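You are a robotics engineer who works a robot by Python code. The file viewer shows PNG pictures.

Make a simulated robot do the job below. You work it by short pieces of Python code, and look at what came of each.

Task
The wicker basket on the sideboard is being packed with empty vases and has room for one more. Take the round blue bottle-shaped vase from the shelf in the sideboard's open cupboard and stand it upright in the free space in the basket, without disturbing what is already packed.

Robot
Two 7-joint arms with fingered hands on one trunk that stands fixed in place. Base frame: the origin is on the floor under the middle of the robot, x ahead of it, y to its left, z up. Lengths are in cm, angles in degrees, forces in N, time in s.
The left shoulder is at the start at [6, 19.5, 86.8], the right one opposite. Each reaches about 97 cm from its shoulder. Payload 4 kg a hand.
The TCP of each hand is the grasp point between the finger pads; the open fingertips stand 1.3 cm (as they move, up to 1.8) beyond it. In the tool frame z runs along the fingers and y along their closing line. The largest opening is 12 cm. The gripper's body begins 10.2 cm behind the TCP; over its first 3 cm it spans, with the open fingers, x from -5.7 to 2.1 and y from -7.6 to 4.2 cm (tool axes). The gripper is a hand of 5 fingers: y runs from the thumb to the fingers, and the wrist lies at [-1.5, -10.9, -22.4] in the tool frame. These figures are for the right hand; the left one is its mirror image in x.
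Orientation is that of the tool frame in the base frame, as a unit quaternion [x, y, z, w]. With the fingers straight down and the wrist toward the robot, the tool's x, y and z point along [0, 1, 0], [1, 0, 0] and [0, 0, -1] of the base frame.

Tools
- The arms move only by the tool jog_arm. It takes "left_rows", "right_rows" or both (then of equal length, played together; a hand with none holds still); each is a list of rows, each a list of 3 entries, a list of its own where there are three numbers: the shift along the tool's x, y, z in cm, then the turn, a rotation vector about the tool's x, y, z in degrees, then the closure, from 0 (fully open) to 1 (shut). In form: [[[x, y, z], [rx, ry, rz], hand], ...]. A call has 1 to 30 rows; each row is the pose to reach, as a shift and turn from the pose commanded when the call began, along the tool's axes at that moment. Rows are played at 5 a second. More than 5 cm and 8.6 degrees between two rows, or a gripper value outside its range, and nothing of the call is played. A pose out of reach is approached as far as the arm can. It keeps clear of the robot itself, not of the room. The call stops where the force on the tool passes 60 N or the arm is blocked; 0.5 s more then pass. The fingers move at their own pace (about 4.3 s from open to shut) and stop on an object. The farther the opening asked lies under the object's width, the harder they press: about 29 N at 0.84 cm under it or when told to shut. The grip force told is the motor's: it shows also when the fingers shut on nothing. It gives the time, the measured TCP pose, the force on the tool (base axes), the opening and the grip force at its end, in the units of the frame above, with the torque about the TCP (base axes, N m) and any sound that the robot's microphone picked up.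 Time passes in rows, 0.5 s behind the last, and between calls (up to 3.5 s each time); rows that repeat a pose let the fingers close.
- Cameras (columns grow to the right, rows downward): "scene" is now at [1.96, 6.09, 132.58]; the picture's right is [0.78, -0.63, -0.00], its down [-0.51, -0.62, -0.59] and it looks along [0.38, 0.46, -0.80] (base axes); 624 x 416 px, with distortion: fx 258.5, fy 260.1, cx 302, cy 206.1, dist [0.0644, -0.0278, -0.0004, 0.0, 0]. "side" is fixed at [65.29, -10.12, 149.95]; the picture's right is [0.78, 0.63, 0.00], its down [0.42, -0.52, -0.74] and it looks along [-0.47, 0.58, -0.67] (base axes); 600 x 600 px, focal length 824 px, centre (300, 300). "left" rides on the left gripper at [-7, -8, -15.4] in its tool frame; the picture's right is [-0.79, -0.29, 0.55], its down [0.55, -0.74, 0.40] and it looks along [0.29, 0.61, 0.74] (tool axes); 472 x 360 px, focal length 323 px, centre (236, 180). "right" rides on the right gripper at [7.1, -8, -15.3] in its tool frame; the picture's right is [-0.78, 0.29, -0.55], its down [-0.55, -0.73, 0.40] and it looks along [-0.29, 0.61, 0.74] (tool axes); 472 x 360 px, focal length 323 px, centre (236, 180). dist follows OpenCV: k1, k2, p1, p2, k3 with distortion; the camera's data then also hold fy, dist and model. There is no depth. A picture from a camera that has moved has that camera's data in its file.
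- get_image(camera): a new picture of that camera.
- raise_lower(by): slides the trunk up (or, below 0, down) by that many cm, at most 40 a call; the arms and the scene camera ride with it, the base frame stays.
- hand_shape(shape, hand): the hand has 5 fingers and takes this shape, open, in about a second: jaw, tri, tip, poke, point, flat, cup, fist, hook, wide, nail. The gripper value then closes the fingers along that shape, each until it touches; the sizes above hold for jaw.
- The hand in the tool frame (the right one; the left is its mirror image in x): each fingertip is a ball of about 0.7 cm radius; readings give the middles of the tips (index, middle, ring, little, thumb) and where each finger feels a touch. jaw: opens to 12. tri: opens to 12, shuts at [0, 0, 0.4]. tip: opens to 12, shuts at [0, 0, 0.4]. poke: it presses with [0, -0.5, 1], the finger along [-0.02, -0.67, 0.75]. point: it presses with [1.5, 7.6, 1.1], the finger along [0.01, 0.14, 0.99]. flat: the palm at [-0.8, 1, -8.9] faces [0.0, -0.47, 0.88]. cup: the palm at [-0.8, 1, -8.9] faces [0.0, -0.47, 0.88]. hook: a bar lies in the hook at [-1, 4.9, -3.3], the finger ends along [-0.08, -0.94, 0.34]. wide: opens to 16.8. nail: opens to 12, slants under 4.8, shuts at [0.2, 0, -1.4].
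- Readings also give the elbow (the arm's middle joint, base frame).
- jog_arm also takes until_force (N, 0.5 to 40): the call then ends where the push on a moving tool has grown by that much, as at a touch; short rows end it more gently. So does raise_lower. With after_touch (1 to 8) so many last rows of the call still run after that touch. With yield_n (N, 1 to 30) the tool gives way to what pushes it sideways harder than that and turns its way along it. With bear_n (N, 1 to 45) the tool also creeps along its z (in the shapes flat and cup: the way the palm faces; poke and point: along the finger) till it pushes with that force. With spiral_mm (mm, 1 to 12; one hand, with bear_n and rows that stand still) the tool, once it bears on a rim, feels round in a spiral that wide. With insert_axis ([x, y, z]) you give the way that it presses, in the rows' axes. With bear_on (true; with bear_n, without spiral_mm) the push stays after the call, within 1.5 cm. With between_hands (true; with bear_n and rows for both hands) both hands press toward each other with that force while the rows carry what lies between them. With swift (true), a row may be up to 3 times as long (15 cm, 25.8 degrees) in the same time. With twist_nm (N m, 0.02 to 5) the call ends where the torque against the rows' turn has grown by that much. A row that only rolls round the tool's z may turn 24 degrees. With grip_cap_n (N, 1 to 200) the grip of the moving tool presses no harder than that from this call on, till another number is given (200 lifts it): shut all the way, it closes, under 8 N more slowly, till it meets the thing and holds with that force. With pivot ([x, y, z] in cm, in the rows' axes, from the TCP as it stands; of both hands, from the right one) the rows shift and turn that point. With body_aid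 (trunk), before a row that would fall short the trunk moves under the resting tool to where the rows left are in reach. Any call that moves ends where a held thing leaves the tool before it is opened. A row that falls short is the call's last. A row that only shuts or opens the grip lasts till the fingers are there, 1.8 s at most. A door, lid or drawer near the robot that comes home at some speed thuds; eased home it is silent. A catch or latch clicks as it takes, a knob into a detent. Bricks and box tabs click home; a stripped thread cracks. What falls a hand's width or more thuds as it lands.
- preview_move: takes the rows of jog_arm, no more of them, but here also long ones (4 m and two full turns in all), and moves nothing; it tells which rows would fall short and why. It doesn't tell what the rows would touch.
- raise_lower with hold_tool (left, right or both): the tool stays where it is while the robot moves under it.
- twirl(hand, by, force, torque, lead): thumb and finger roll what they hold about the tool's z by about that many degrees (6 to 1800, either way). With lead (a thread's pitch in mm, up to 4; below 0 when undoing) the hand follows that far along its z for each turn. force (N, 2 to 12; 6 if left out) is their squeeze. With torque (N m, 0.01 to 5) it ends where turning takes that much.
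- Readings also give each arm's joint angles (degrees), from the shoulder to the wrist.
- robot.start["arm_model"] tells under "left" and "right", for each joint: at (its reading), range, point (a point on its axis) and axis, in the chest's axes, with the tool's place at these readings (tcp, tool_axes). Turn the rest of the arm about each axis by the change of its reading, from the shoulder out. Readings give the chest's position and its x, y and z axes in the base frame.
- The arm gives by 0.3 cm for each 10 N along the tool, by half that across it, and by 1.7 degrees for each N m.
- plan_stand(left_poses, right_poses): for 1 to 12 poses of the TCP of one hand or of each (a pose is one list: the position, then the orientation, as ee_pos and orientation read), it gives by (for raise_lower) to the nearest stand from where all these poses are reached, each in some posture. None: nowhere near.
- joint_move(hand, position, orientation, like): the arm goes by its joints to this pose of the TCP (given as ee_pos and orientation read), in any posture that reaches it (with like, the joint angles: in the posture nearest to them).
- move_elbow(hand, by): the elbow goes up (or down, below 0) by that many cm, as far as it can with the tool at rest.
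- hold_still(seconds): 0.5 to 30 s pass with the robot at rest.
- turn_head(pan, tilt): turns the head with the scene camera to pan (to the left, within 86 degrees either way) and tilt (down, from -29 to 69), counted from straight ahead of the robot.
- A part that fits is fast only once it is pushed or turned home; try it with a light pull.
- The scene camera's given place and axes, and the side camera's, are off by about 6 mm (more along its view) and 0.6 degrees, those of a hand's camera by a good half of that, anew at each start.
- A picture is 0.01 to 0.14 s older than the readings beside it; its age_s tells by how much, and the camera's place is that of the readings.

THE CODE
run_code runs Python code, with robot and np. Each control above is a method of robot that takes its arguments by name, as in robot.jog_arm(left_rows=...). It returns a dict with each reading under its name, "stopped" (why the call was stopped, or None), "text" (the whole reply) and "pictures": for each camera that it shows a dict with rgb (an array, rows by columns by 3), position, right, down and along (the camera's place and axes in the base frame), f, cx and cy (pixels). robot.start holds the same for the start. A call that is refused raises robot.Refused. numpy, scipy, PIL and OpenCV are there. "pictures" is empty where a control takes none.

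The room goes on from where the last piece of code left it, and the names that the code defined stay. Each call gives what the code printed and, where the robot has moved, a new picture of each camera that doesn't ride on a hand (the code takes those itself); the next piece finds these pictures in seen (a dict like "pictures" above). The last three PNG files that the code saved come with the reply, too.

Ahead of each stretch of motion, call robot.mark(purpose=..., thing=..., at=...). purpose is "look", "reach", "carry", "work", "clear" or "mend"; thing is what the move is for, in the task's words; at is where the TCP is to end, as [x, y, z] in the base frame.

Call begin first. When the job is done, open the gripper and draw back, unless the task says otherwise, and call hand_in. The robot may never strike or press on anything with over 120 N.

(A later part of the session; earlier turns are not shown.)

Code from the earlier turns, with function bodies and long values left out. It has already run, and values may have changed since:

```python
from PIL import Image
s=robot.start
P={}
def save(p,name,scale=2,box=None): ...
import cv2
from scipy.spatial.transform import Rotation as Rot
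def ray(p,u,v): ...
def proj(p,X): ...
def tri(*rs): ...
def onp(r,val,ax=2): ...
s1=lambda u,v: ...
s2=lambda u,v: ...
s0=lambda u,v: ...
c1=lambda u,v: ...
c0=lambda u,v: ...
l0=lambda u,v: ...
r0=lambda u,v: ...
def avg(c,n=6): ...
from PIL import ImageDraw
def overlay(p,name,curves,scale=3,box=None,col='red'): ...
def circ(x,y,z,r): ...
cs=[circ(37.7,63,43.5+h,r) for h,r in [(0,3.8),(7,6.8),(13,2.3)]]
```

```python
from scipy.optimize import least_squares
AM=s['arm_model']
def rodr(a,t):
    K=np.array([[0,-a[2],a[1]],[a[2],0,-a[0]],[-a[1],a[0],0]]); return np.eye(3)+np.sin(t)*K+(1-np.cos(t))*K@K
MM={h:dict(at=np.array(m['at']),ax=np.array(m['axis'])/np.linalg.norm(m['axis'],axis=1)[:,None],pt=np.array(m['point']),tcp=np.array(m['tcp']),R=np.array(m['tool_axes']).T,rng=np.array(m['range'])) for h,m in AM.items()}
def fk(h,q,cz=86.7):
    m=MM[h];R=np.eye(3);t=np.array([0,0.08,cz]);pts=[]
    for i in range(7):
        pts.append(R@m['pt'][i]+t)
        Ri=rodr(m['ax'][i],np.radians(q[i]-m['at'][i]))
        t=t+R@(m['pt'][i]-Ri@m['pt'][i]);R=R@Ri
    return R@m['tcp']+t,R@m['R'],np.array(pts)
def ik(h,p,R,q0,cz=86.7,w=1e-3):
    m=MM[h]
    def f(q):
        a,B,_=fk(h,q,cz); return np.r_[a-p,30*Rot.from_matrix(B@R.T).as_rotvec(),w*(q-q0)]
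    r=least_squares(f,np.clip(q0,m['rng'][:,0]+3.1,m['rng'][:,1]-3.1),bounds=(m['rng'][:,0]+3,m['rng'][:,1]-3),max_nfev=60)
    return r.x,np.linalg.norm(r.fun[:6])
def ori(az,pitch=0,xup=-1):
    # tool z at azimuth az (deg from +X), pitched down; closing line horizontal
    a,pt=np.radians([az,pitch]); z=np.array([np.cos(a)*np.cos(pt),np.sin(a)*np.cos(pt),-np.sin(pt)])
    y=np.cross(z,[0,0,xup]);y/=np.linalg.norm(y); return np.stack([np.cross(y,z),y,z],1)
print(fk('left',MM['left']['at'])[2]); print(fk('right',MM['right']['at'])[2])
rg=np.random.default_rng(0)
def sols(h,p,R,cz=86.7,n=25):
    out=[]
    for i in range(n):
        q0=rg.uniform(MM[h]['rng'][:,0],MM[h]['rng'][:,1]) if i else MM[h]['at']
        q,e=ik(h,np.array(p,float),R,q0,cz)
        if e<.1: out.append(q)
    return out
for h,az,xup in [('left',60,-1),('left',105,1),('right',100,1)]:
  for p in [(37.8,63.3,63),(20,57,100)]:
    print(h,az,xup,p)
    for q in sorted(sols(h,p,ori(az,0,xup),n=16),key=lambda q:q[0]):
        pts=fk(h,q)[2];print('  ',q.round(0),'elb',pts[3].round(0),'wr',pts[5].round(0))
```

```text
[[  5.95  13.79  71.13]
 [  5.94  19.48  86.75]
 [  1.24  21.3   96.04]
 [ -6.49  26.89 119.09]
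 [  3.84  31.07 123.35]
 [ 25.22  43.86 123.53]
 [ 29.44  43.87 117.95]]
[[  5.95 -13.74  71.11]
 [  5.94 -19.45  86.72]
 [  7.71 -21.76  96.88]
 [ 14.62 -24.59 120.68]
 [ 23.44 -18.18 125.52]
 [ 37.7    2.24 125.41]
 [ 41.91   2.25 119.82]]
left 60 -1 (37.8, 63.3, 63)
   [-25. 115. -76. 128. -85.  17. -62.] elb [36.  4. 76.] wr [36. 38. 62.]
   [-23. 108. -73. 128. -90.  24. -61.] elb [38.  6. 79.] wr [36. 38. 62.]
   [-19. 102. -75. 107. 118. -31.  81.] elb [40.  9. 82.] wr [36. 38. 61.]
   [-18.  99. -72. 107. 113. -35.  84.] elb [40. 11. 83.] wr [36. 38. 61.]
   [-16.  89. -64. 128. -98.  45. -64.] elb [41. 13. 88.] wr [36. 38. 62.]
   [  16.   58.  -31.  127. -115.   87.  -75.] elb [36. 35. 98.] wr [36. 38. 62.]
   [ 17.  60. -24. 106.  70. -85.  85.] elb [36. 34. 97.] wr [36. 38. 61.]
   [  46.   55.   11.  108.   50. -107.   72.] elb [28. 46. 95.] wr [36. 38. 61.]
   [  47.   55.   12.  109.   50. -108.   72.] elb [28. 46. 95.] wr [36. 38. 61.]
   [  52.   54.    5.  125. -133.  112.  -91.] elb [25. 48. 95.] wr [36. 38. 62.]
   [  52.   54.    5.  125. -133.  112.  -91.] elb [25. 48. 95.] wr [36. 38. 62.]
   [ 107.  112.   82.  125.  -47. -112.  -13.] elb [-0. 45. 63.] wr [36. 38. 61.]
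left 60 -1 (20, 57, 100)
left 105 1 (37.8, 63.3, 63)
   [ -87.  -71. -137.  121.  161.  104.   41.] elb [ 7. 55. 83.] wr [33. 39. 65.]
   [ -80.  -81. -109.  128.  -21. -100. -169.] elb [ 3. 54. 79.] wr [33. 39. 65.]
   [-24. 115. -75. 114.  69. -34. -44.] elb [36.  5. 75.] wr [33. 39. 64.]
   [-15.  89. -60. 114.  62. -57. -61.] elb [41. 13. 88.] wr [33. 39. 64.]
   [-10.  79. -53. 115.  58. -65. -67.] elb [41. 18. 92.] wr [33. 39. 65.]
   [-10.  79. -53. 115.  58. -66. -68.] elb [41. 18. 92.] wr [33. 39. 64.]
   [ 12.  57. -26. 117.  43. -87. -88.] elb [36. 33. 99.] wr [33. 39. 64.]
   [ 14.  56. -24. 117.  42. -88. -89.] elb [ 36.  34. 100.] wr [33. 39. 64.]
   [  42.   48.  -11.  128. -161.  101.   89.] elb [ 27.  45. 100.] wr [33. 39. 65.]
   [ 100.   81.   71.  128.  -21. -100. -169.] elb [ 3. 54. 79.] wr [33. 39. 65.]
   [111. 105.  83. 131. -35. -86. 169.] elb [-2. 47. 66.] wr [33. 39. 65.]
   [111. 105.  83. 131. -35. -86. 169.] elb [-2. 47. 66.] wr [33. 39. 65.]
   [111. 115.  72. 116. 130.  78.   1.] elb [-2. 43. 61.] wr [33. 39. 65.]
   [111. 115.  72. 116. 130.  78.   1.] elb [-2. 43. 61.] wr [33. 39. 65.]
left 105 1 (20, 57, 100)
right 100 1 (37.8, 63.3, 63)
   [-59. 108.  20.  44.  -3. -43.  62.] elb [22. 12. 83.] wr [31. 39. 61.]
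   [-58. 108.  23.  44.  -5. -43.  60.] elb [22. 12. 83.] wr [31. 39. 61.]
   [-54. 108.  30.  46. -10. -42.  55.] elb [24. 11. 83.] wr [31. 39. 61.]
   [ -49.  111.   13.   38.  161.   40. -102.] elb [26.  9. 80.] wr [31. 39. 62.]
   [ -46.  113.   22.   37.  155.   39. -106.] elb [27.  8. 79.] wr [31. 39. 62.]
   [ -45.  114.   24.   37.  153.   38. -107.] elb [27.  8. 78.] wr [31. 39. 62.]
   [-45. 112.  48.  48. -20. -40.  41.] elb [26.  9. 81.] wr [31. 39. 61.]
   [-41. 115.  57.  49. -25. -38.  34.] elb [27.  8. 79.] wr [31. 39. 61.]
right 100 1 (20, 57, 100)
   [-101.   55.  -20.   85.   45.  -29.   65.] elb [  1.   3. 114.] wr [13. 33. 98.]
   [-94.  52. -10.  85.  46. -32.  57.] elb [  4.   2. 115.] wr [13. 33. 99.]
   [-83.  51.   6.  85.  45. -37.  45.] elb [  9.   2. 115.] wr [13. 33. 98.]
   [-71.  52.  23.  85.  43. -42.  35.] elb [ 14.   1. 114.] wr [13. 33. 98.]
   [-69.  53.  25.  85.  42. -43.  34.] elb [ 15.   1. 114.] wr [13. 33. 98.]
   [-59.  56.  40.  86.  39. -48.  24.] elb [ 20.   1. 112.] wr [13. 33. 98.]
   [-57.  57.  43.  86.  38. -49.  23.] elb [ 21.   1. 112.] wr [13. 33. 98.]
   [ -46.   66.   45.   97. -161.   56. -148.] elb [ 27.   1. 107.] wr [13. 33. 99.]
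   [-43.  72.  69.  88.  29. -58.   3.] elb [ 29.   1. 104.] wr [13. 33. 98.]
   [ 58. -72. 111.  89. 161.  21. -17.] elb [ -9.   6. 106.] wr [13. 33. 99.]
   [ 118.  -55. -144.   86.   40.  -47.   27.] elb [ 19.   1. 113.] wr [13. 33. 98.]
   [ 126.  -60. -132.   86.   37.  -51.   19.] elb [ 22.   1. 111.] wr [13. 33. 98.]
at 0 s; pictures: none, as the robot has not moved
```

```python
print('lantern eave FL',tri(s0(513,165),c0(635,175)))
print('tall vase rim', onp(s0(478,72),76,1), onp(s0(436,68),76,1), 'foot', onp(c1(490,270),79))
for z in (20,30,65): print('plate',z,onp(c0(770,722),z),onp(c0(487,965),z),onp(c0(1040,1035),z))
print('dresser',tri(c0(1360,527),r0(450,293)), onp(c0(1465,965),0))
BOX={'top':([-110,47.2,76.8],[55.6,92,79]),'left':([-110,48.3,0],[10.3,92,79]),'rwall':([51.4,49,0],[54,92,79]),'shelf':([10,50.7,41],[52,92,43.5]),
 'bfront':([1,45.3,79],[31,49,89.2]),'bright':([28,46,79],[31.3,68.5,89.2]),'bback':([0,65,79],[31,68.5,89.2]),'glass':([3,48,79],[11,64,88]),'gneck':([5.5,50.5,79],[8.5,61.5,95]),
 'lantern':([33.5,65,79],[50,81,118]),'tall':([12,69,79],[26,83,110]),'jug':([-8,68,79],[9,83,103])}
dA,dB=np.array([53,48.]),np.array([64.4,3.5])
def sd(X):
    out={}
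    for k,(lo,hi) in BOX.items():
        d=np.maximum(np.array(lo)-X,X-np.array(hi)); out[k]=np.linalg.norm(np.maximum(d,0),axis=1)+np.minimum(d.max(1),0)
    t=np.clip((X[:,:2]-dA)@(dB-dA)/((dB-dA)@(dB-dA)),0,1); h=np.linalg.norm(X[:,:2]-dA-t[:,None]*(dB-dA),axis=1)
    out['door']=np.hypot(h,np.maximum(X[:,2]-76.5,0))-1.2
    return out
HS=np.array([[-.6,6.9,.3,1.1],[2.8,6.9,0,1.1],[4.3,7,-1.8,1.2],[0,-6.7,.1,1.1],[0,-6,-4,1.4],[0,-4,-8,2],[-.8,7.2,-4,1.5],[4.3,7,-5,1.5],[-.5,4.5,-8.5,2],[3.8,4.5,-8.5,2],[1.6,0,-11.5,4.1],[1.5,-4,-14.5,4.3],[-7,-8,-15.4,2.8],[-4,-8,-18,2]])
def spheres(h,q,cz):
    p,R,pts=fk(h,q,cz); H=HS.copy()
    if h=='right': H[:,0]*=-1
    X=[H[:,:3]@R.T+p];r=[H[:,3]]
    for a,b,ra,rb,n in [(2,3,6.5,6,4),(3,4,6,6,2),(4,5,6,5,4),(5,6,5,4.5,2)]:
        t=np.linspace(0,1,n+1)[1:]; X.append(pts[a]+t[:,None]*(pts[b]-pts[a])); r.append(ra+t*(rb-ra))
    return np.vstack(X),np.concatenate(r)
def clear(h,q,cz,armonly=False):
    X,r=spheres(h,q,cz)
    if armonly: X,r=X[len(HS):],r[len(HS):]
    D=sd(X); k=min(D,key=lambda k:(D[k]-r).min()); return round(float((D[k]-r).min()),1),k,int((D[k]-r).argmin())
def margin(h,q): return np.minimum(q-MM[h]['rng'][:,0],MM[h]['rng'][:,1]-q).min()
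import time;t0=time.time()
for xup,azs in [(-1,[75,95,115]),(1,[130,155])]:
  for az in azs:
    for cz in [60,73,86.7,100,115]:
        S=[(min(margin('left',q),4*clear('left',q,cz,True)[0]),q) for q in sols('left',(20,57,100),ori(az,0,xup),cz,n=8)]
        if S:
            sc,q=max(S,key=lambda a:a[0]);print(xup,az,cz,round(sc),q.round(0),fk('left',q,cz)[2][3].round(0),clear('left',q,cz))
        else: print(xup,az,cz,None)
print(time.time()-t0)
```

```text
lantern eave FL (array([34.42, 65.13, 99.95]), [0.09, 0.09])
tall vase rim [ 23.17  76.   103.4 ] [ 17.33  76.   102.11] foot [19.82 78.69 79.  ]
plate 20 [28.38 34.47 20.  ] [-24.11  33.81  20.  ] [ 29.92 -19.77  20.  ]
plate 30 [26.03 31.95 30.  ] [-21.79  31.35  30.  ] [ 27.44 -17.47  30.  ]
plate 65 [17.82 23.13 65.  ] [-13.69  22.73  65.  ] [18.74 -9.43 65.  ]
dresser (array([91.86, -4.2 , 64.24]), [0.24, 0.24]) [ 96.89 -63.15   0.  ]
-1 75 60 27 [ 68. -45.  26. 104. 100. -68. -14.] [-1.  9. 93.] (2.0, 'gneck', 7)
-1 75 73 23 [ 66. -43.  29. 124.  92. -71.   9.] [ -1.  10. 106.] (2.0, 'gneck', 7)
-1 75 86.7 8 [ 47. -24.  22. 139.  79. -92.  36.] [ -0.  23. 121.] (2.0, 'gneck', 7)
-1 75 100 3 [-43.  29. -81. 144.  84. -76.  73.] [ 21.  21. 132.] (2.0, 'gneck', 7)
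-1 75 115 12 [ 11.  47. -30. 135.  82. -87.  99.] [ 33.  33. 133.] (2.0, 'gneck', 7)
-1 95 60 23 [ 81. -35.  41.  93.  97. -91. -10.] [ 6. 13. 95.] (3.5, 'gneck', 7)
-1 95 73 13 [ 101.  -51.   53.  134.  -69.   70. -154.] [ 14.   5. 104.] (3.5, 'gneck', 7)
-1 95 86.7 6 [-113.   10. -139.  125.   90. -109.   38.] [  7.  28. 121.] (3.5, 'gneck', 7)
-1 95 100 10 [  12.   13.  -21.  129.   93. -105.   64.] [ 17.  34. 130.] (3.5, 'gneck', 7)
-1 95 115 23 [  5.  48. -38. 122. 104. -82.  82.] [ 34.  31. 134.] (3.5, 'gneck', 7)
-1 115 60 3 [  98.  -27.   59.  102.  -78.  112. -168.] [11. 18. 95.] (4.6, 'gneck', 1)
-1 115 73 20 [ -58.   45. -121.   99.  119.  -90.    4.] [ 21.  11. 104.] (4.6, 'gneck', 1)
-1 115 86.7 5 [ -11.  113. -132.  117.   23.   62.  149.] [39. 12. 77.] (4.6, 'gneck', 1)
-1 115 100 20 [-29.  53. -86. 116. 132. -77.  39.] [ 32.  17. 124.] (4.6, 'gneck', 1)
-1 115 115 20 [ 11.  45. -25. 127. -56.  90. -91.] [ 32.  34. 134.] (4.6, 'gneck', 1)
1 130 60 28 [ 46. -37.  22. 119. -96.  66.   4.] [-6. 16. 93.] (3.7, 'bfront', 12)
1 130 73 7 [  36.  -36.   13.  140. -109.   73.   23.] [ -8.  20. 106.] (3.7, 'bfront', 12)
1 130 86.7 12 [ 104.  -56.   53.  135.   86.  -32. -138.] [ 16.   2. 116.] (3.7, 'bfront', 12)
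1 130 100 3 [-43.  96. -97. 144.  56. -13. -55.] [ 34.  -2. 104.] (3.7, 'bfront', 12)
1 130 115 3 [  47.   34.   15.  138.   53. -112. -102.] [ 22.  44. 135.] (3.7, 'bfront', 12)
1 155 60 29 [ 74. -26.  43. 105. -90.  86.   7.] [ 5. 18. 95.] (1.5, 'bfront', 12)
1 155 73 22 [ 98. -40.  54. 125. -81.  67.  26.] [ 12.  10. 107.] (1.5, 'bfront', 12)
1 155 86.7 18 [ -34.   95. -118.  129.    0.   23.  -13.] [37.  3. 91.] (1.5, 'bfront', 12)
1 155 100 24 [ -39.   38.  -82.  123.   98.  -69. -127.] [ 25.  19. 130.] (1.5, 'bfront', 12)
1 155 115 7 [ 18.  35. -21. 140. -96.  95.  94.] [ 27.  37. 137.] (1.5, 'bfront', 12)
9.73557186126709
at 0 s; pictures: none, as the robot has not moved
```

```python
from scipy.spatial.transform import Slerp
def pose(r,h='left'): return np.array(r[h+'_ee_pos'],float),Rot.from_quat(r[h+'_orientation']).as_matrix()
def rows_for(p0,R0,poses,g):
    g=np.broadcast_to(g,len(poses))
    return [[(R0.T@(p-p0)).round(3).tolist(),np.degrees(Rot.from_matrix(R0.T@R).as_rotvec()).round(3).tolist(),float(c)] for (p,R),c in zip(poses,g)]
p0,R0=pose(s);q0=MM['left']['at']
R1=ori(70);p1=np.array([33,45,63.])
sl=Slerp([0,1],Rot.from_matrix([R0,R1]));print(np.degrees(Rot.from_matrix(R0.T@R1).magnitude()))
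def bez(C,t):
    C=[np.array(c,float) for c in C]
    while len(C)>1: C=[a*(1-t)+b*t for a,b in zip(C,C[1:])]
    return C[0]
poses=[(bez([p0,[40,36,100],[36,34,68],p1],t),sl(t).as_matrix()) for t in np.linspace(0,1,26)[1:]]
r=robot.preview_move(left_rows=rows_for(p0,R0,poses,0));print({k:v for k,v in r.items()})
q=q0
for p,R in poses:
    q,e=ik('left',p,R,q);print(p.round(0),q.round(0),round(e,1),fk('left',q)[2][3].round(0),clear('left',q,86.7))
for like in ([0,75,-50,110,90,-65,90],[0,75,-50,130,-90,65,-80]):
    q1,e=ik('left',p1,R1,np.array(like,float));print('joint',q1,e)
    for t in np.linspace(0,1,11):
        q=q0+t*(q1-q0);f=fk('left',q);print('  ',f[0].round(0),f[2][3].round(0),clear('left',q,86.7))
```

```text
165.77029066214655
{'stopped': None, 'text': 'left hand would fall short: row 9, 10, 11, 12, 13, 14, 15, 16, 17, 18, 19, 20, 21, 22, 23, 24, 25 (row 9: joint 4 at its end (1 is at the shoulder); short by 1.0 cm and 3.0 degrees; another posture of the arm reaches the last pose; with body_aid the robot looks for a place from which the rows are in reach)\nleft fingertips at the last pose, as now bent (base frame): [[26.8, 47.8, 63.6], [26.8, 47.8, 61.9], [26.5, 47.3, 60.2], [25.8, 45.7, 58.7], [39.3, 42.9, 63.0]]', 'left hand would fall short': 'row 9, 10, 11, 12, 13, 14, 15, 16, 17, 18, 19, 20, 21, 22, 23, 24, 25 (row 9: joint 4 at its end (1 is at the shoulder); short by 1.0 cm and 3.0 degrees; another posture of the arm reaches the last pose; with body_aid the robot looks for a place from which the rows are in reach)', 'left fingertips at the last pose, as now bent (base frame)': [[26.8, 47.8, 63.6], [26.8, 47.8, 61.9], [26.5, 47.3, 60.2], [25.8, 45.7, 58.7], [39.3, 42.9, 63.0]], 'pictures': {}}
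[ 37.  42. 101.] [ 19. -31.   5. 114.  -6.  51. -15.] 0.0 [ -8.  26. 119.] (10.7, 'bfront', 3)
[ 37.  41. 100.] [ 22. -34.   7. 119.  -5.  44. -11.] 0.0 [ -9.  24. 118.] (10.2, 'bfront', 3)
[ 37.  40. 100.] [ 25. -37.   9. 124.  -4.  36.  -7.] 0.0 [-11.  22. 118.] (9.8, 'bfront', 3)
[37. 40. 98.] [ 29. -41.  12. 130.  -2.  28.  -3.] 0.0 [-11.  20. 118.] (9.4, 'bfront', 3)
[38. 39. 97.] [ 33. -44.  15. 136.   0.  20.   0.] 0.0 [-12.  17. 117.] (9.3, 'bfront', 3)
[38. 39. 96.] [ 37. -46.  19. 142.   4.  11.   3.] 0.0 [-12.  15. 117.] (9.4, 'bfront', 3)
[38. 38. 94.] [ 44. -48.  23. 144.  26.   6. -13.] 0.0 [-10.  12. 117.] (9.9, 'bfront', 3)
[38. 38. 92.] [ 45. -48.  17. 144.  70.   3. -58.] 0.0 [-10.  12. 117.] (9.0, 'bright', 2)
[38. 38. 91.] [ 11. -44.  -2. 144.  82. -22. -77.] 2.4 [-15.  25. 114.] (8.6, 'bright', 2)
[38. 37. 89.] [  3. -40.  -4. 144.  77. -34. -66.] 5.2 [-14.  29. 115.] (8.4, 'bfront', 9)
[37. 37. 87.] [ 12. -33.   8. 144.  74. -40. -50.] 7.6 [-10.  27. 118.] (7.8, 'bfront', 9)
[37. 37. 85.] [ 64. -35.  60. 144.  75. -38. -18.] 9.5 [  1.  13. 121.] (7.1, 'bright', 7)
[37. 37. 82.] [ 96. -81.  92. 144.  83. -21.  26.] 9.7 [ 13. -11. 104.] (6.6, 'bfront', 7)
[37. 37. 80.] [106. -81. 112. 144.  87. -42.  46.] 8.4 [ 19. -10. 102.] (3.9, 'top', 1)
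[37. 37. 78.] [114. -81. 123. 144.  89. -53.  57.] 6.3 [ 23.  -8. 101.] (3.0, 'top', 1)
[36. 38. 76.] [123. -77. 131. 144.  90. -64.  65.] 4.1 [ 27.  -5. 102.] (2.6, 'top', 1)
[36. 38. 74.] [126. -78. 134. 144.  93. -65.  71.] 1.8 [ 29.  -4. 101.] (2.7, 'top', 1)
[36. 39. 72.] [126. -81. 134. 143.  97. -62.  75.] 0.0 [29. -5. 99.] (2.4, 'top', 0)
[35. 39. 70.] [126. -81. 133. 140. 104. -60.  72.] 1.2 [29. -5. 99.] (3.1, 'top', 0)
[35. 40. 69.] [126. -81. 132. 137. 111. -58.  69.] 2.4 [29. -5. 99.] (4.0, 'top', 0)
[34. 41. 67.] [126. -81. 130. 135. 117. -56.  67.] 3.6 [29. -5. 99.] (4.9, 'top', 0)
[34. 42. 66.] [126. -81. 127. 133. 123. -54.  65.] 4.8 [29. -4. 99.] (5.7, 'top', 0)
[34. 43. 65.] [126. -81. 124. 132. 129. -51.  63.] 6.0 [29. -4. 99.] (6.5, 'top', 0)
[33. 44. 64.] [126. -81. 121. 132. 135. -49.  61.] 7.0 [29. -4. 99.] (7.2, 'top', 0)
[33. 45. 63.] [126. -81. 118. 131. 141. -47.  59.] 8.0 [29. -4. 99.] (7.8, 'top', 0)
joint [-15.43  72.44 -33.   115.85 110.5  -78.14  89.38] 6.63966418022513e-05
   [ 36.  42. 101.] [ -6.  27. 119.] (11.1, 'bfront', 3)
   [45. 38. 97.] [ -1.  30. 120.] (12.4, 'bfront', 3)
   [53. 34. 92.] [  5.  32. 120.] (12.3, 'door', 1)
   [59. 33. 87.] [ 11.  33. 119.] (7.4, 'door', 2)
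   [63. 33. 80.] [ 17.  32. 118.] (1.9, 'door', 9)
   [64. 34. 73.] [ 23.  31. 116.] (-4.5, 'door', 10)
   [62. 37. 65.] [ 28.  29. 113.] (-3.1, 'door', 8)
   [56. 41. 59.] [ 32.  26. 109.] (-2.5, 'door', 4)
   [48. 44. 57.] [ 36.  23. 105.] (-0.6, 'door', 3)
   [40. 46. 58.] [ 38.  19. 101.] (5.8, 'door', 3)
   [33. 45. 63.] [40. 15. 96.] (12.0, 'top', 6)
joint [-19.13  71.89 -27.75 136.39 -67.88  74.77 -71.81] 9.455908057814072e-05
   [ 36.  42. 101.] [ -6.  27. 119.] (11.1, 'bfront', 3)
   [37. 43. 93.] [ -1.  30. 120.] (4.6, 'bfront', 3)
   [37. 43. 86.] [  5.  32. 120.] (-0.6, 'bfront', 3)
   [36. 43. 80.] [ 11.  32. 119.] (-0.3, 'bright', 3)
   [35. 43. 75.] [ 17.  32. 118.] (0.4, 'bright', 3)
   [34. 43. 72.] [ 23.  31. 116.] (-0.7, 'top', 3)
   [33. 44. 69.] [ 28.  28. 113.] (1.5, 'top', 3)
   [32. 44. 67.] [ 32.  25. 110.] (4.3, 'top', 3)
   [32. 45. 65.] [ 35.  21. 106.] (7.2, 'top', 3)
   [32. 45. 64.] [ 38.  17. 102.] (10.2, 'top', 3)
   [33. 45. 63.] [39. 13. 97.] (12.0, 'top', 6)
at 0 s; pictures: scene, side
```

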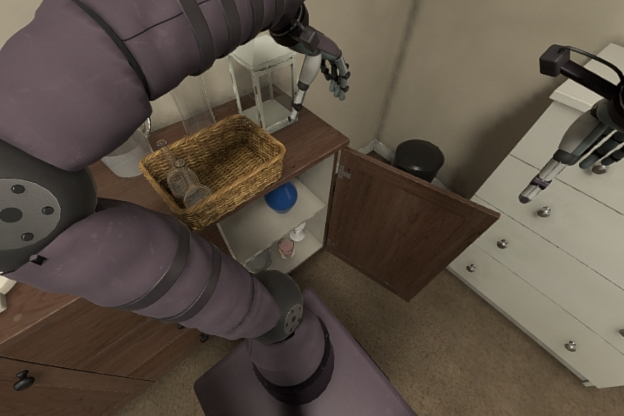

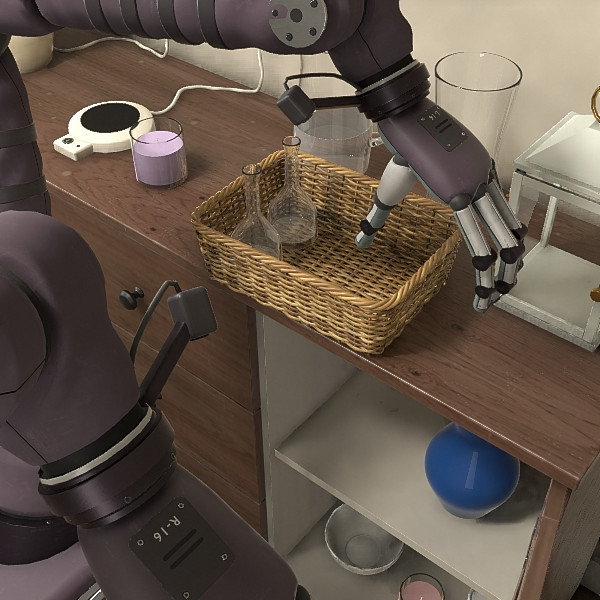

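```python
XR,rR=spheres('right',MM['right']['at'],86.7)
def selfc(q):
    X,r=spheres('left',q,86.7); return round(float((np.linalg.norm(X[:,None]-XR[None],axis=2)-r[:,None]-rR[None]).min()),1)
for p1,az in [((37,36,64),70),((37,33,64),70),((38,32,64),65),((36,30,64),70),((40,34,64),70)]:
  for like in ([-15,70,-25,135,-70,75,-72],[0,65,-10,135,-75,85,-75]):
    q1,e=ik('left',np.array(p1,float),ori(az),np.array(like,float))
    qs=[q0+t*(q1-q0) for t in np.linspace(0,1,41)]
    print(p1,az,q1.round(0),round(e,2),fk('left',q1)[2][3].round(0),min(clear('left',q,86.7) for q in qs),min(selfc(q) for q in qs))
def sim(q,way,n=6,show=True):
    for (pa,aa,ca),(pb,ab,cb) in zip(way,way[1:]):
        for t in np.linspace(0,1,n+1)[1:]:
            p=np.array(pa)*(1-t)+np.array(pb)*t;cz=ca+(cb-ca)*t
            q,e=ik('left',p,ori(aa+(ab-aa)*t),q,cz,w=1e-2)
        print(p.round(0),q.round(0),round(e,1),fk('left',q,cz)[2][3].round(0),clear('left',q,cz),selfc(q))
q1,e=ik('left',np.array([37,33,64.]),ori(70),np.array([-15,70,-25,135,-70,75,-72.]),w=1e-2)
sim(q1,[((37,33,64),70,86.7),((38,64,63),70,86.7),((41,36,65),70,86.7),((41,36,94),70,115.7),((40,38,111),85,115.7),((20,57,112),115,115.7),((20,57,100),115,115.7),((26,44,104),115,115.7)])
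```

```text
(37, 36, 64) 70 [-23.  70. -16. 129. -56.  87. -77.] 0.0 [38. 11. 99.] (1.4, 'bfront', 3) 1.8
(37, 36, 64) 70 [-10.  67.  -5. 130. -62.  97. -72.] 0.0 [39. 18. 99.] (0.3, 'bfront', 3) 7.8
(37, 33, 64) 70 [-24.  71. -12. 127. -52.  89. -77.] 0.0 [38. 10. 99.] (2.3, 'bfront', 3) 1.0
(37, 33, 64) 70 [-12.  68.  -2. 128. -58.  99. -71.] 0.0 [39. 16. 98.] (1.4, 'bfront', 3) 6.3
(38, 32, 64) 65 [-27.  71. -12. 129. -55.  89. -76.] 0.0 [37.  8. 99.] (2.4, 'bfront', 3) 0.4
(38, 32, 64) 65 [-14.  69.  -2. 129. -61.  99. -71.] 0.0 [39. 15. 98.] (1.4, 'bfront', 3) 5.3
(36, 30, 64) 70 [-26.  72.  -9. 127. -48.  91. -76.] 0.0 [37.  8. 99.] (3.3, 'bfront', 3) 0.4
(36, 30, 64) 70 [-15.  69.   1. 127. -53. 100. -70.] 0.0 [39. 14. 98.] (2.6, 'bfront', 3) 4.7
(40, 34, 64) 70 [-23.  71. -15. 123. -55.  90. -81.] 0.0 [38. 10. 99.] (1.8, 'bfront', 3) 1.6
(40, 34, 64) 70 [-11.  68.  -4. 124. -60. 100. -76.] 0.0 [39. 17. 98.] (0.8, 'bfront', 3) 7.1
[38. 64. 63.] [  0.  68. -44. 121. -93.  69. -81.] 0.0 [40. 26. 96.] (4.0, 'top', 12) 16.2
[41. 36. 65.] [-23.  69. -17. 124. -57.  90. -83.] 0.0 [ 38.  11. 100.] (6.7, 'door', 3) 2.0
[41. 36. 94.] [-23.  69. -17. 124. -57.  90. -83.] 0.0 [ 38.  11. 129.] (6.9, 'bfront', 1) 2.0
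[ 40.  38. 111.] [-27.  44. -21. 125. -49. 105. -99.] 0.0 [ 30.  17. 141.] (18.3, 'bfront', 2) 4.5
[ 20.  57. 112.] [  -7.   31.  -41.  133.  -56.   96. -102.] 0.0 [ 27.  29. 143.] (7.9, 'lantern', 3) 14.9
[ 20.  57. 100.] [  4.  50. -33. 126. -52.  84. -94.] 0.0 [ 35.  30. 133.] (4.6, 'gneck', 1) 16.0
[ 26.  44. 104.] [-10.  48. -24. 126. -34.  97. -92.] 0.0 [ 34.  23. 137.] (10.8, 'bfront', 2) 8.8
at 0 s; pictures: none, as the robot has not moved
```

```python
res=[]
t0=time.time()
for i in range(700):
    p1=rg.uniform([28,20,63],[44,38,82]);az=rg.uniform(30,95);pit=rg.uniform(0,25)
    a=rg.uniform(-1,1);like=np.array([-15+15*a,65,-10+15*a,130,-55,90,-75.])
    q1,e=ik('left',p1,ori(az,pit),like,w=1e-2)
    if e>.1 or margin('left',q1)<10: continue
    qs=[q0+t*(q1-q0) for t in np.linspace(0,1,21)]
    c=min(clear('left',q,86.7) for q in qs);sc=min(selfc(q) for q in qs[10:])
    res.append((min(c[0],sc),p1.round(0),round(az),round(pit),q1.round(0),c,sc))
res.sort(key=lambda a:-a[0])
for r_ in res[:20]:print(*r_)
print(time.time()-t0)
```

```text
4.5 [29. 30. 76.] 94 20 [ -9.  36.  13. 135. -30. 102. -87.] (4.5, 'bfront', 3) 7.0
4.3 [28. 29. 66.] 90 6 [-11.  61.   7. 130. -36.  96. -70.] (4.3, 'bfront', 3) 6.3
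4.2 [35. 26. 63.] 89 14 [-11.  64.   9. 118. -38.  98. -79.] (4.2, 'door', 23) 5.5
4.2 [30. 28. 67.] 85 11 [-10.  57.  11. 132. -39.  97. -73.] (4.2, 'bfront', 3) 6.3
4.2 [28. 32. 76.] 90 1 [-20.  47.  -1. 137. -33. 102. -77.] (4.2, 'bfront', 3) 4.8
4.1 [28. 27. 79.] 94 20 [-26.  33.   3. 134. -21. 102. -91.] (5.9, 'bfront', 3) 4.1
3.9 [29. 27. 70.] 85 15 [-15.  50.  12. 135. -33.  96. -78.] (5.1, 'bfront', 3) 3.9
3.8 [31. 31. 78.] 92 14 [-28.  39.  -7. 133. -30. 100. -94.] (3.8, 'bfront', 3) 3.9
3.7 [38. 26. 70.] 74 23 [-13.  48.  13. 129. -46.  99. -93.] (3.7, 'bfront', 3) 3.7
3.6 [34. 29. 66.] 83 6 [-17.  63.   1. 124. -40.  98. -78.] (3.6, 'bfront', 3) 3.9
3.5 [32. 30. 65.] 77 17 [-20.  56.   1. 136. -45.  87. -82.] (3.5, 'bfront', 3) 3.9
3.5 [38. 25. 64.] 64 19 [-15.  61.  11. 131. -55.  96. -82.] (3.5, 'bfront', 3) 3.9
3.5 [39. 24. 67.] 67 22 [-12.  55.  16. 129. -52. 101. -88.] (3.8, 'bfront', 3) 3.5
3.5 [35. 27. 72.] 80 13 [-14.  51.  11. 130. -40. 103. -82.] (4.2, 'bfront', 3) 3.5
3.5 [32. 25. 63.] 75 14 [-17.  65.  10. 130. -44.  93. -75.] (4.5, 'bfront', 3) 3.5
3.5 [35. 29. 69.] 94 17 [ -7.  53.  10. 121. -36. 102. -84.] (3.5, 'bfront', 3) 6.4
3.4 [34. 31. 78.] 90 17 [-19.  37.   1. 130. -33. 104. -95.] (3.4, 'bfront', 3) 4.7
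3.4 [34. 29. 63.] 81 23 [-20.  57.  -1. 130. -43.  84. -91.] (3.4, 'bfront', 3) 3.7
3.3 [38. 29. 79.] 72 23 [ -19.   32.    9.  136.  -44.  103. -102.] (3.3, 'bfront', 3) 3.9
3.2 [40. 27. 64.] 75 24 [-13.  57.   7. 124. -50.  94. -93.] (3.2, 'bfront', 3) 4.6
19.27553963661194
at 0 s; pictures: none, as the robot has not moved
```

```python
def sph_curves(p,X,r):
    t=np.linspace(0,2*np.pi,30)[:,None]; return [x+a*(np.cos(t)*p['right']+np.sin(t)*p['down']) for x,a in zip(X,r)]
overlay(P['side'],'a.png',sph_curves(P['side'],*spheres('left',q0,86.7))+sph_curves(P['side'],XR,rR),2)
p1=np.array([30,28.5,67.]);R1=ori(89,8)
q1,e=ik('left',p1,R1,np.array([-10,58,9,128,-36,97,-75.]),w=1e-2);print(q1,e)
for t in np.linspace(0,1,16):
    q=q0+t*(q1-q0);f=fk('left',q);print('  ',f[0].round(0),f[2][3].round(0),f[2][5].round(0),clear('left',q,86.7),selfc(q))
print(robot.plan_stand(left_poses=[list(p1)+list(Rot.from_matrix(R1).as_quat()),[38,64,63]+list(Rot.from_matrix(ori(75)).as_quat())])['text'])
print(robot.plan_stand(left_poses=[[20,57,z]+list(Rot.from_matrix(ori(110)).as_quat()) for z in (100,111)])['text'])
```

```text
[-10.97  59.34   7.92 128.5  -36.32  97.88 -72.89] 0.0006645748425760741
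   [ 36.  42. 101.] [ -6.  27. 119.] [ 25.  44. 124.] (11.1, 'bfront', 3) 22.1
   [37. 41. 97.] [ -3.  29. 120.] [ 30.  43. 121.] (8.1, 'bfront', 3) 20.8
   [37. 40. 93.] [ -0.  30. 120.] [ 34.  42. 117.] (5.7, 'bfront', 3) 20.1
   [37. 38. 89.] [  3.  31. 120.] [ 38.  40. 114.] (4.3, 'bfront', 3) 19.9
   [37. 37. 86.] [  7.  31. 120.] [ 41.  38. 110.] (4.2, 'bfront', 3) 18.5
   [36. 36. 83.] [ 10.  32. 120.] [ 44.  36. 107.] (5.0, 'bfront', 3) 16.5
   [36. 34. 80.] [ 14.  32. 119.] [ 47.  33. 103.] (5.8, 'bfront', 3) 14.9
   [35. 34. 78.] [ 17.  31. 118.] [48. 30. 99.] (6.7, 'bfront', 3) 13.2
   [34. 33. 76.] [ 21.  31. 117.] [49. 26. 95.] (7.7, 'bfront', 3) 11.9
   [33. 32. 74.] [ 24.  30. 116.] [50. 23. 91.] (8.7, 'bfront', 3) 10.5
   [32. 31. 73.] [ 27.  28. 114.] [50. 20. 87.] (8.2, 'door', 23) 9.7
   [32. 31. 72.] [ 30.  27. 112.] [49. 17. 83.] (7.1, 'door', 23) 9.8
   [31. 30. 70.] [ 32.  25. 110.] [48. 14. 79.] (7.8, 'door', 23) 9.2
   [31. 30. 69.] [ 34.  23. 108.] [46. 11. 75.] (10.1, 'door', 23) 7.4
   [30. 29. 68.] [ 36.  21. 105.] [43.  8. 72.] (13.1, 'door', 23) 6.5
   [30. 29. 67.] [ 37.  18. 103.] [40.  6. 69.] (16.0, 'door', 22) 6.1
by: 0.0
by: 0.0
at 0 s; pictures: scene, side, a.png
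```

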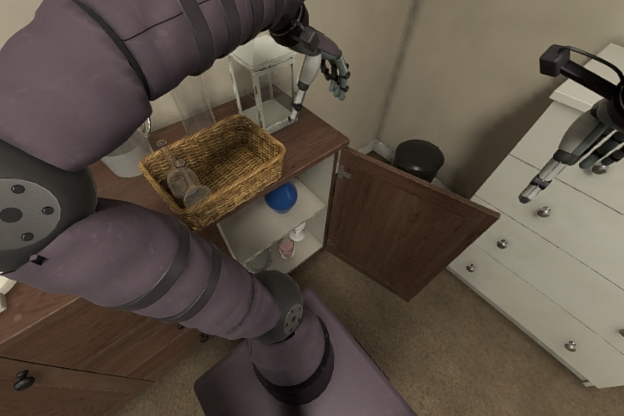

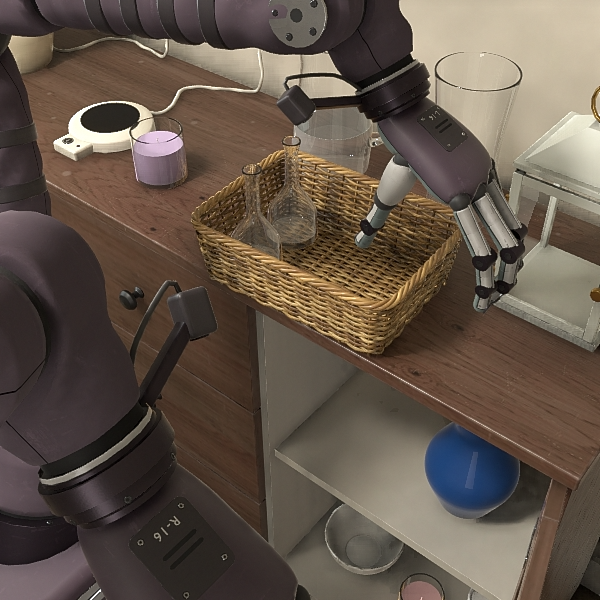

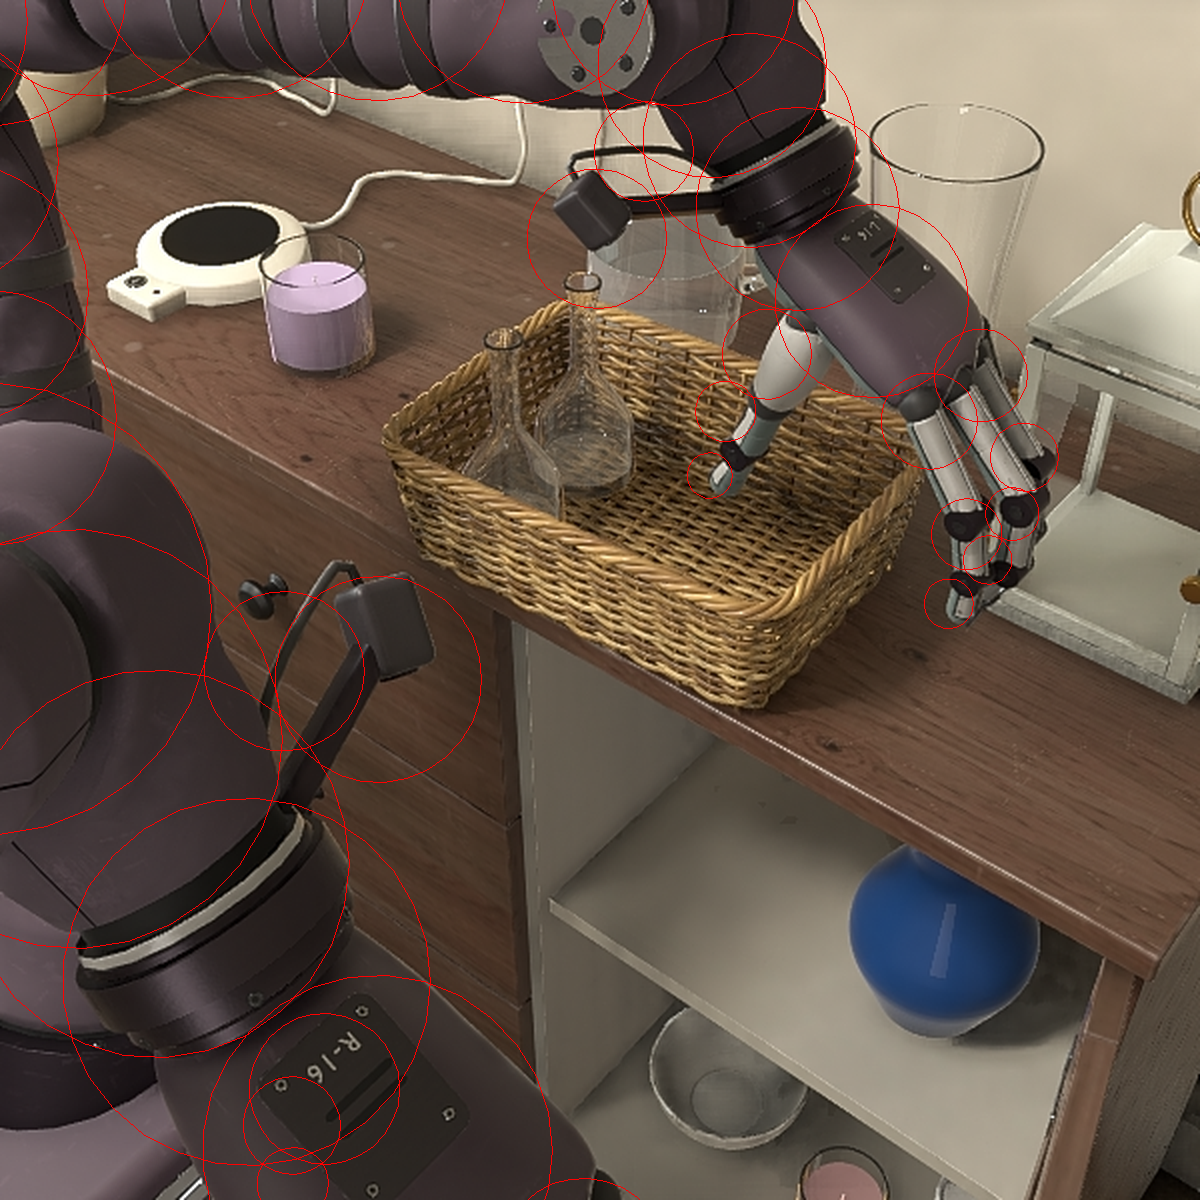

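```python
def show(r):
    print({k:v for k,v in r.items() if k not in('pictures','text') and not k.startswith('right') and k!='chest axes'})
robot.mark(purpose='reach',thing='round blue bottle-shaped vase',at=p1.tolist())
r=robot.joint_move(hand='left',position=p1.tolist(),orientation=Rot.from_matrix(R1).as_quat().tolist(),like=q1.tolist());show(r)
L1=avg('left',3);save(L1,'left.png')
```

```text
{'stopped': None, 'time': 4.3, 'left_ee_pos': [29.94, 28.54, 66.99], 'left_orientation': [-0.53, 0.538, 0.46, 0.467], 'left_force': [0.0, 0.3, 0.2], 'left_torque': [-0.01, -0.02, 0.0], 'left_finger_gap': 11.96, 'left_grasp_force': 0.0, 'left_shape': 'jaw', 'left_fingertips': [[-0.62, 6.78, 0.51], [1.16, 6.69, 0.53], [2.78, 6.8, 0.04], [4.32, 6.93, -1.77], [0.04, -6.76, 0.24]], 'left_joint angles': [-10.6, 59.3, 8.2, 128.7, -36.4, 97.8, -72.5], 'left_elbow': [37.44, 18.73, 102.83], 'trunk travel left (down, up)': [-29.0, 30.0], 'chest position': [0.15, -0.06, 86.86], 'head pan, tilt': [50.9, 53.4]}
at 4 s; pictures: scene, side, left.png
```

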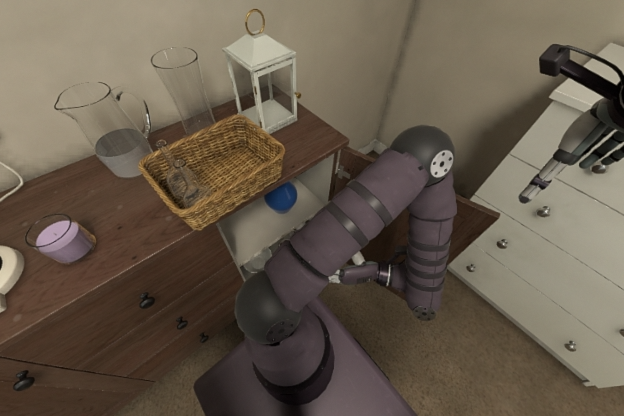

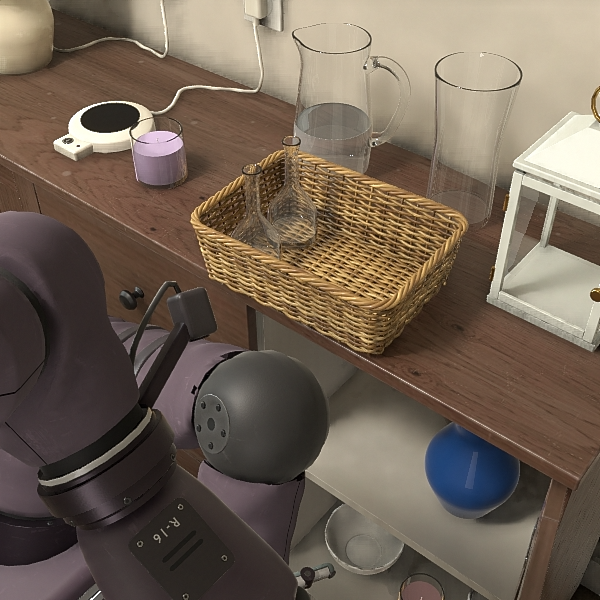

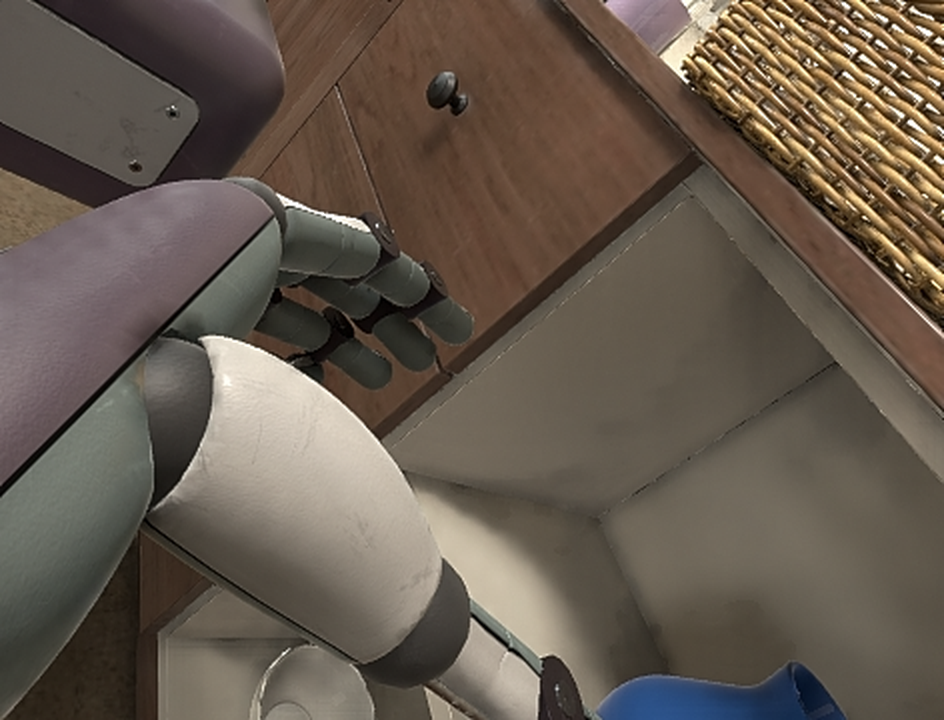

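```python
S1=avg('side');C1=avg('scene')
l1=lambda u,v:ray(L1,u/2,v/2)
print('ceil corner',onp(l1(692,197),10.2,0),'ceil edge',onp(l1(940,480),49.5,1),'top under',onp(l1(940,412),47.4,1),'top edge',onp(l1(940,340),47.4,1))
print('shelf back',onp(l1(600,518),10.2,0),onp(l1(415,472),10.2,0))
def prof(r,c=(37.8,63.3)):
    o,d=r;t=(np.array(c)-o[:2])@d[:2]/(d[:2]@d[:2]);X=o+t*d;return round(X[2],1),round(float(np.cross(np.r_[d[:2]/np.linalg.norm(d[:2]),0],np.r_[X[:2]-c,0])[2]),2)
for uv in [(795,662),(775,675),(755,686),(735,687),(700,682),(660,675),(630,682),(600,708)]: print(uv,prof(l1(*uv)))
save(S1,'side2.png',4,(170,100,520,400));save(C1,'scene1.png',8,(120,90,310,250))
```

```text
ceil corner [10.2  48.37 76.21] ceil edge [30.85 49.5  76.34] top under [28.94 47.4  78.09] top edge [26.32 47.4  80.06]
shelf back [10.2  83.39 45.83] [10.2  52.79 45.49]
(795, 662) (np.float64(62.9), 4.31)
(775, 675) (np.float64(61.3), 4.13)
(755, 686) (np.float64(59.7), 4.05)
(735, 687) (np.float64(58.5), 4.48)
(700, 682) (np.float64(56.4), 5.62)
(660, 675) (np.float64(54.1), 7.08)
(630, 682) (np.float64(51.7), 7.55)
(600, 708) (np.float64(48.4), 6.93)
at 4 s; pictures: side2.png, scene1.png
```

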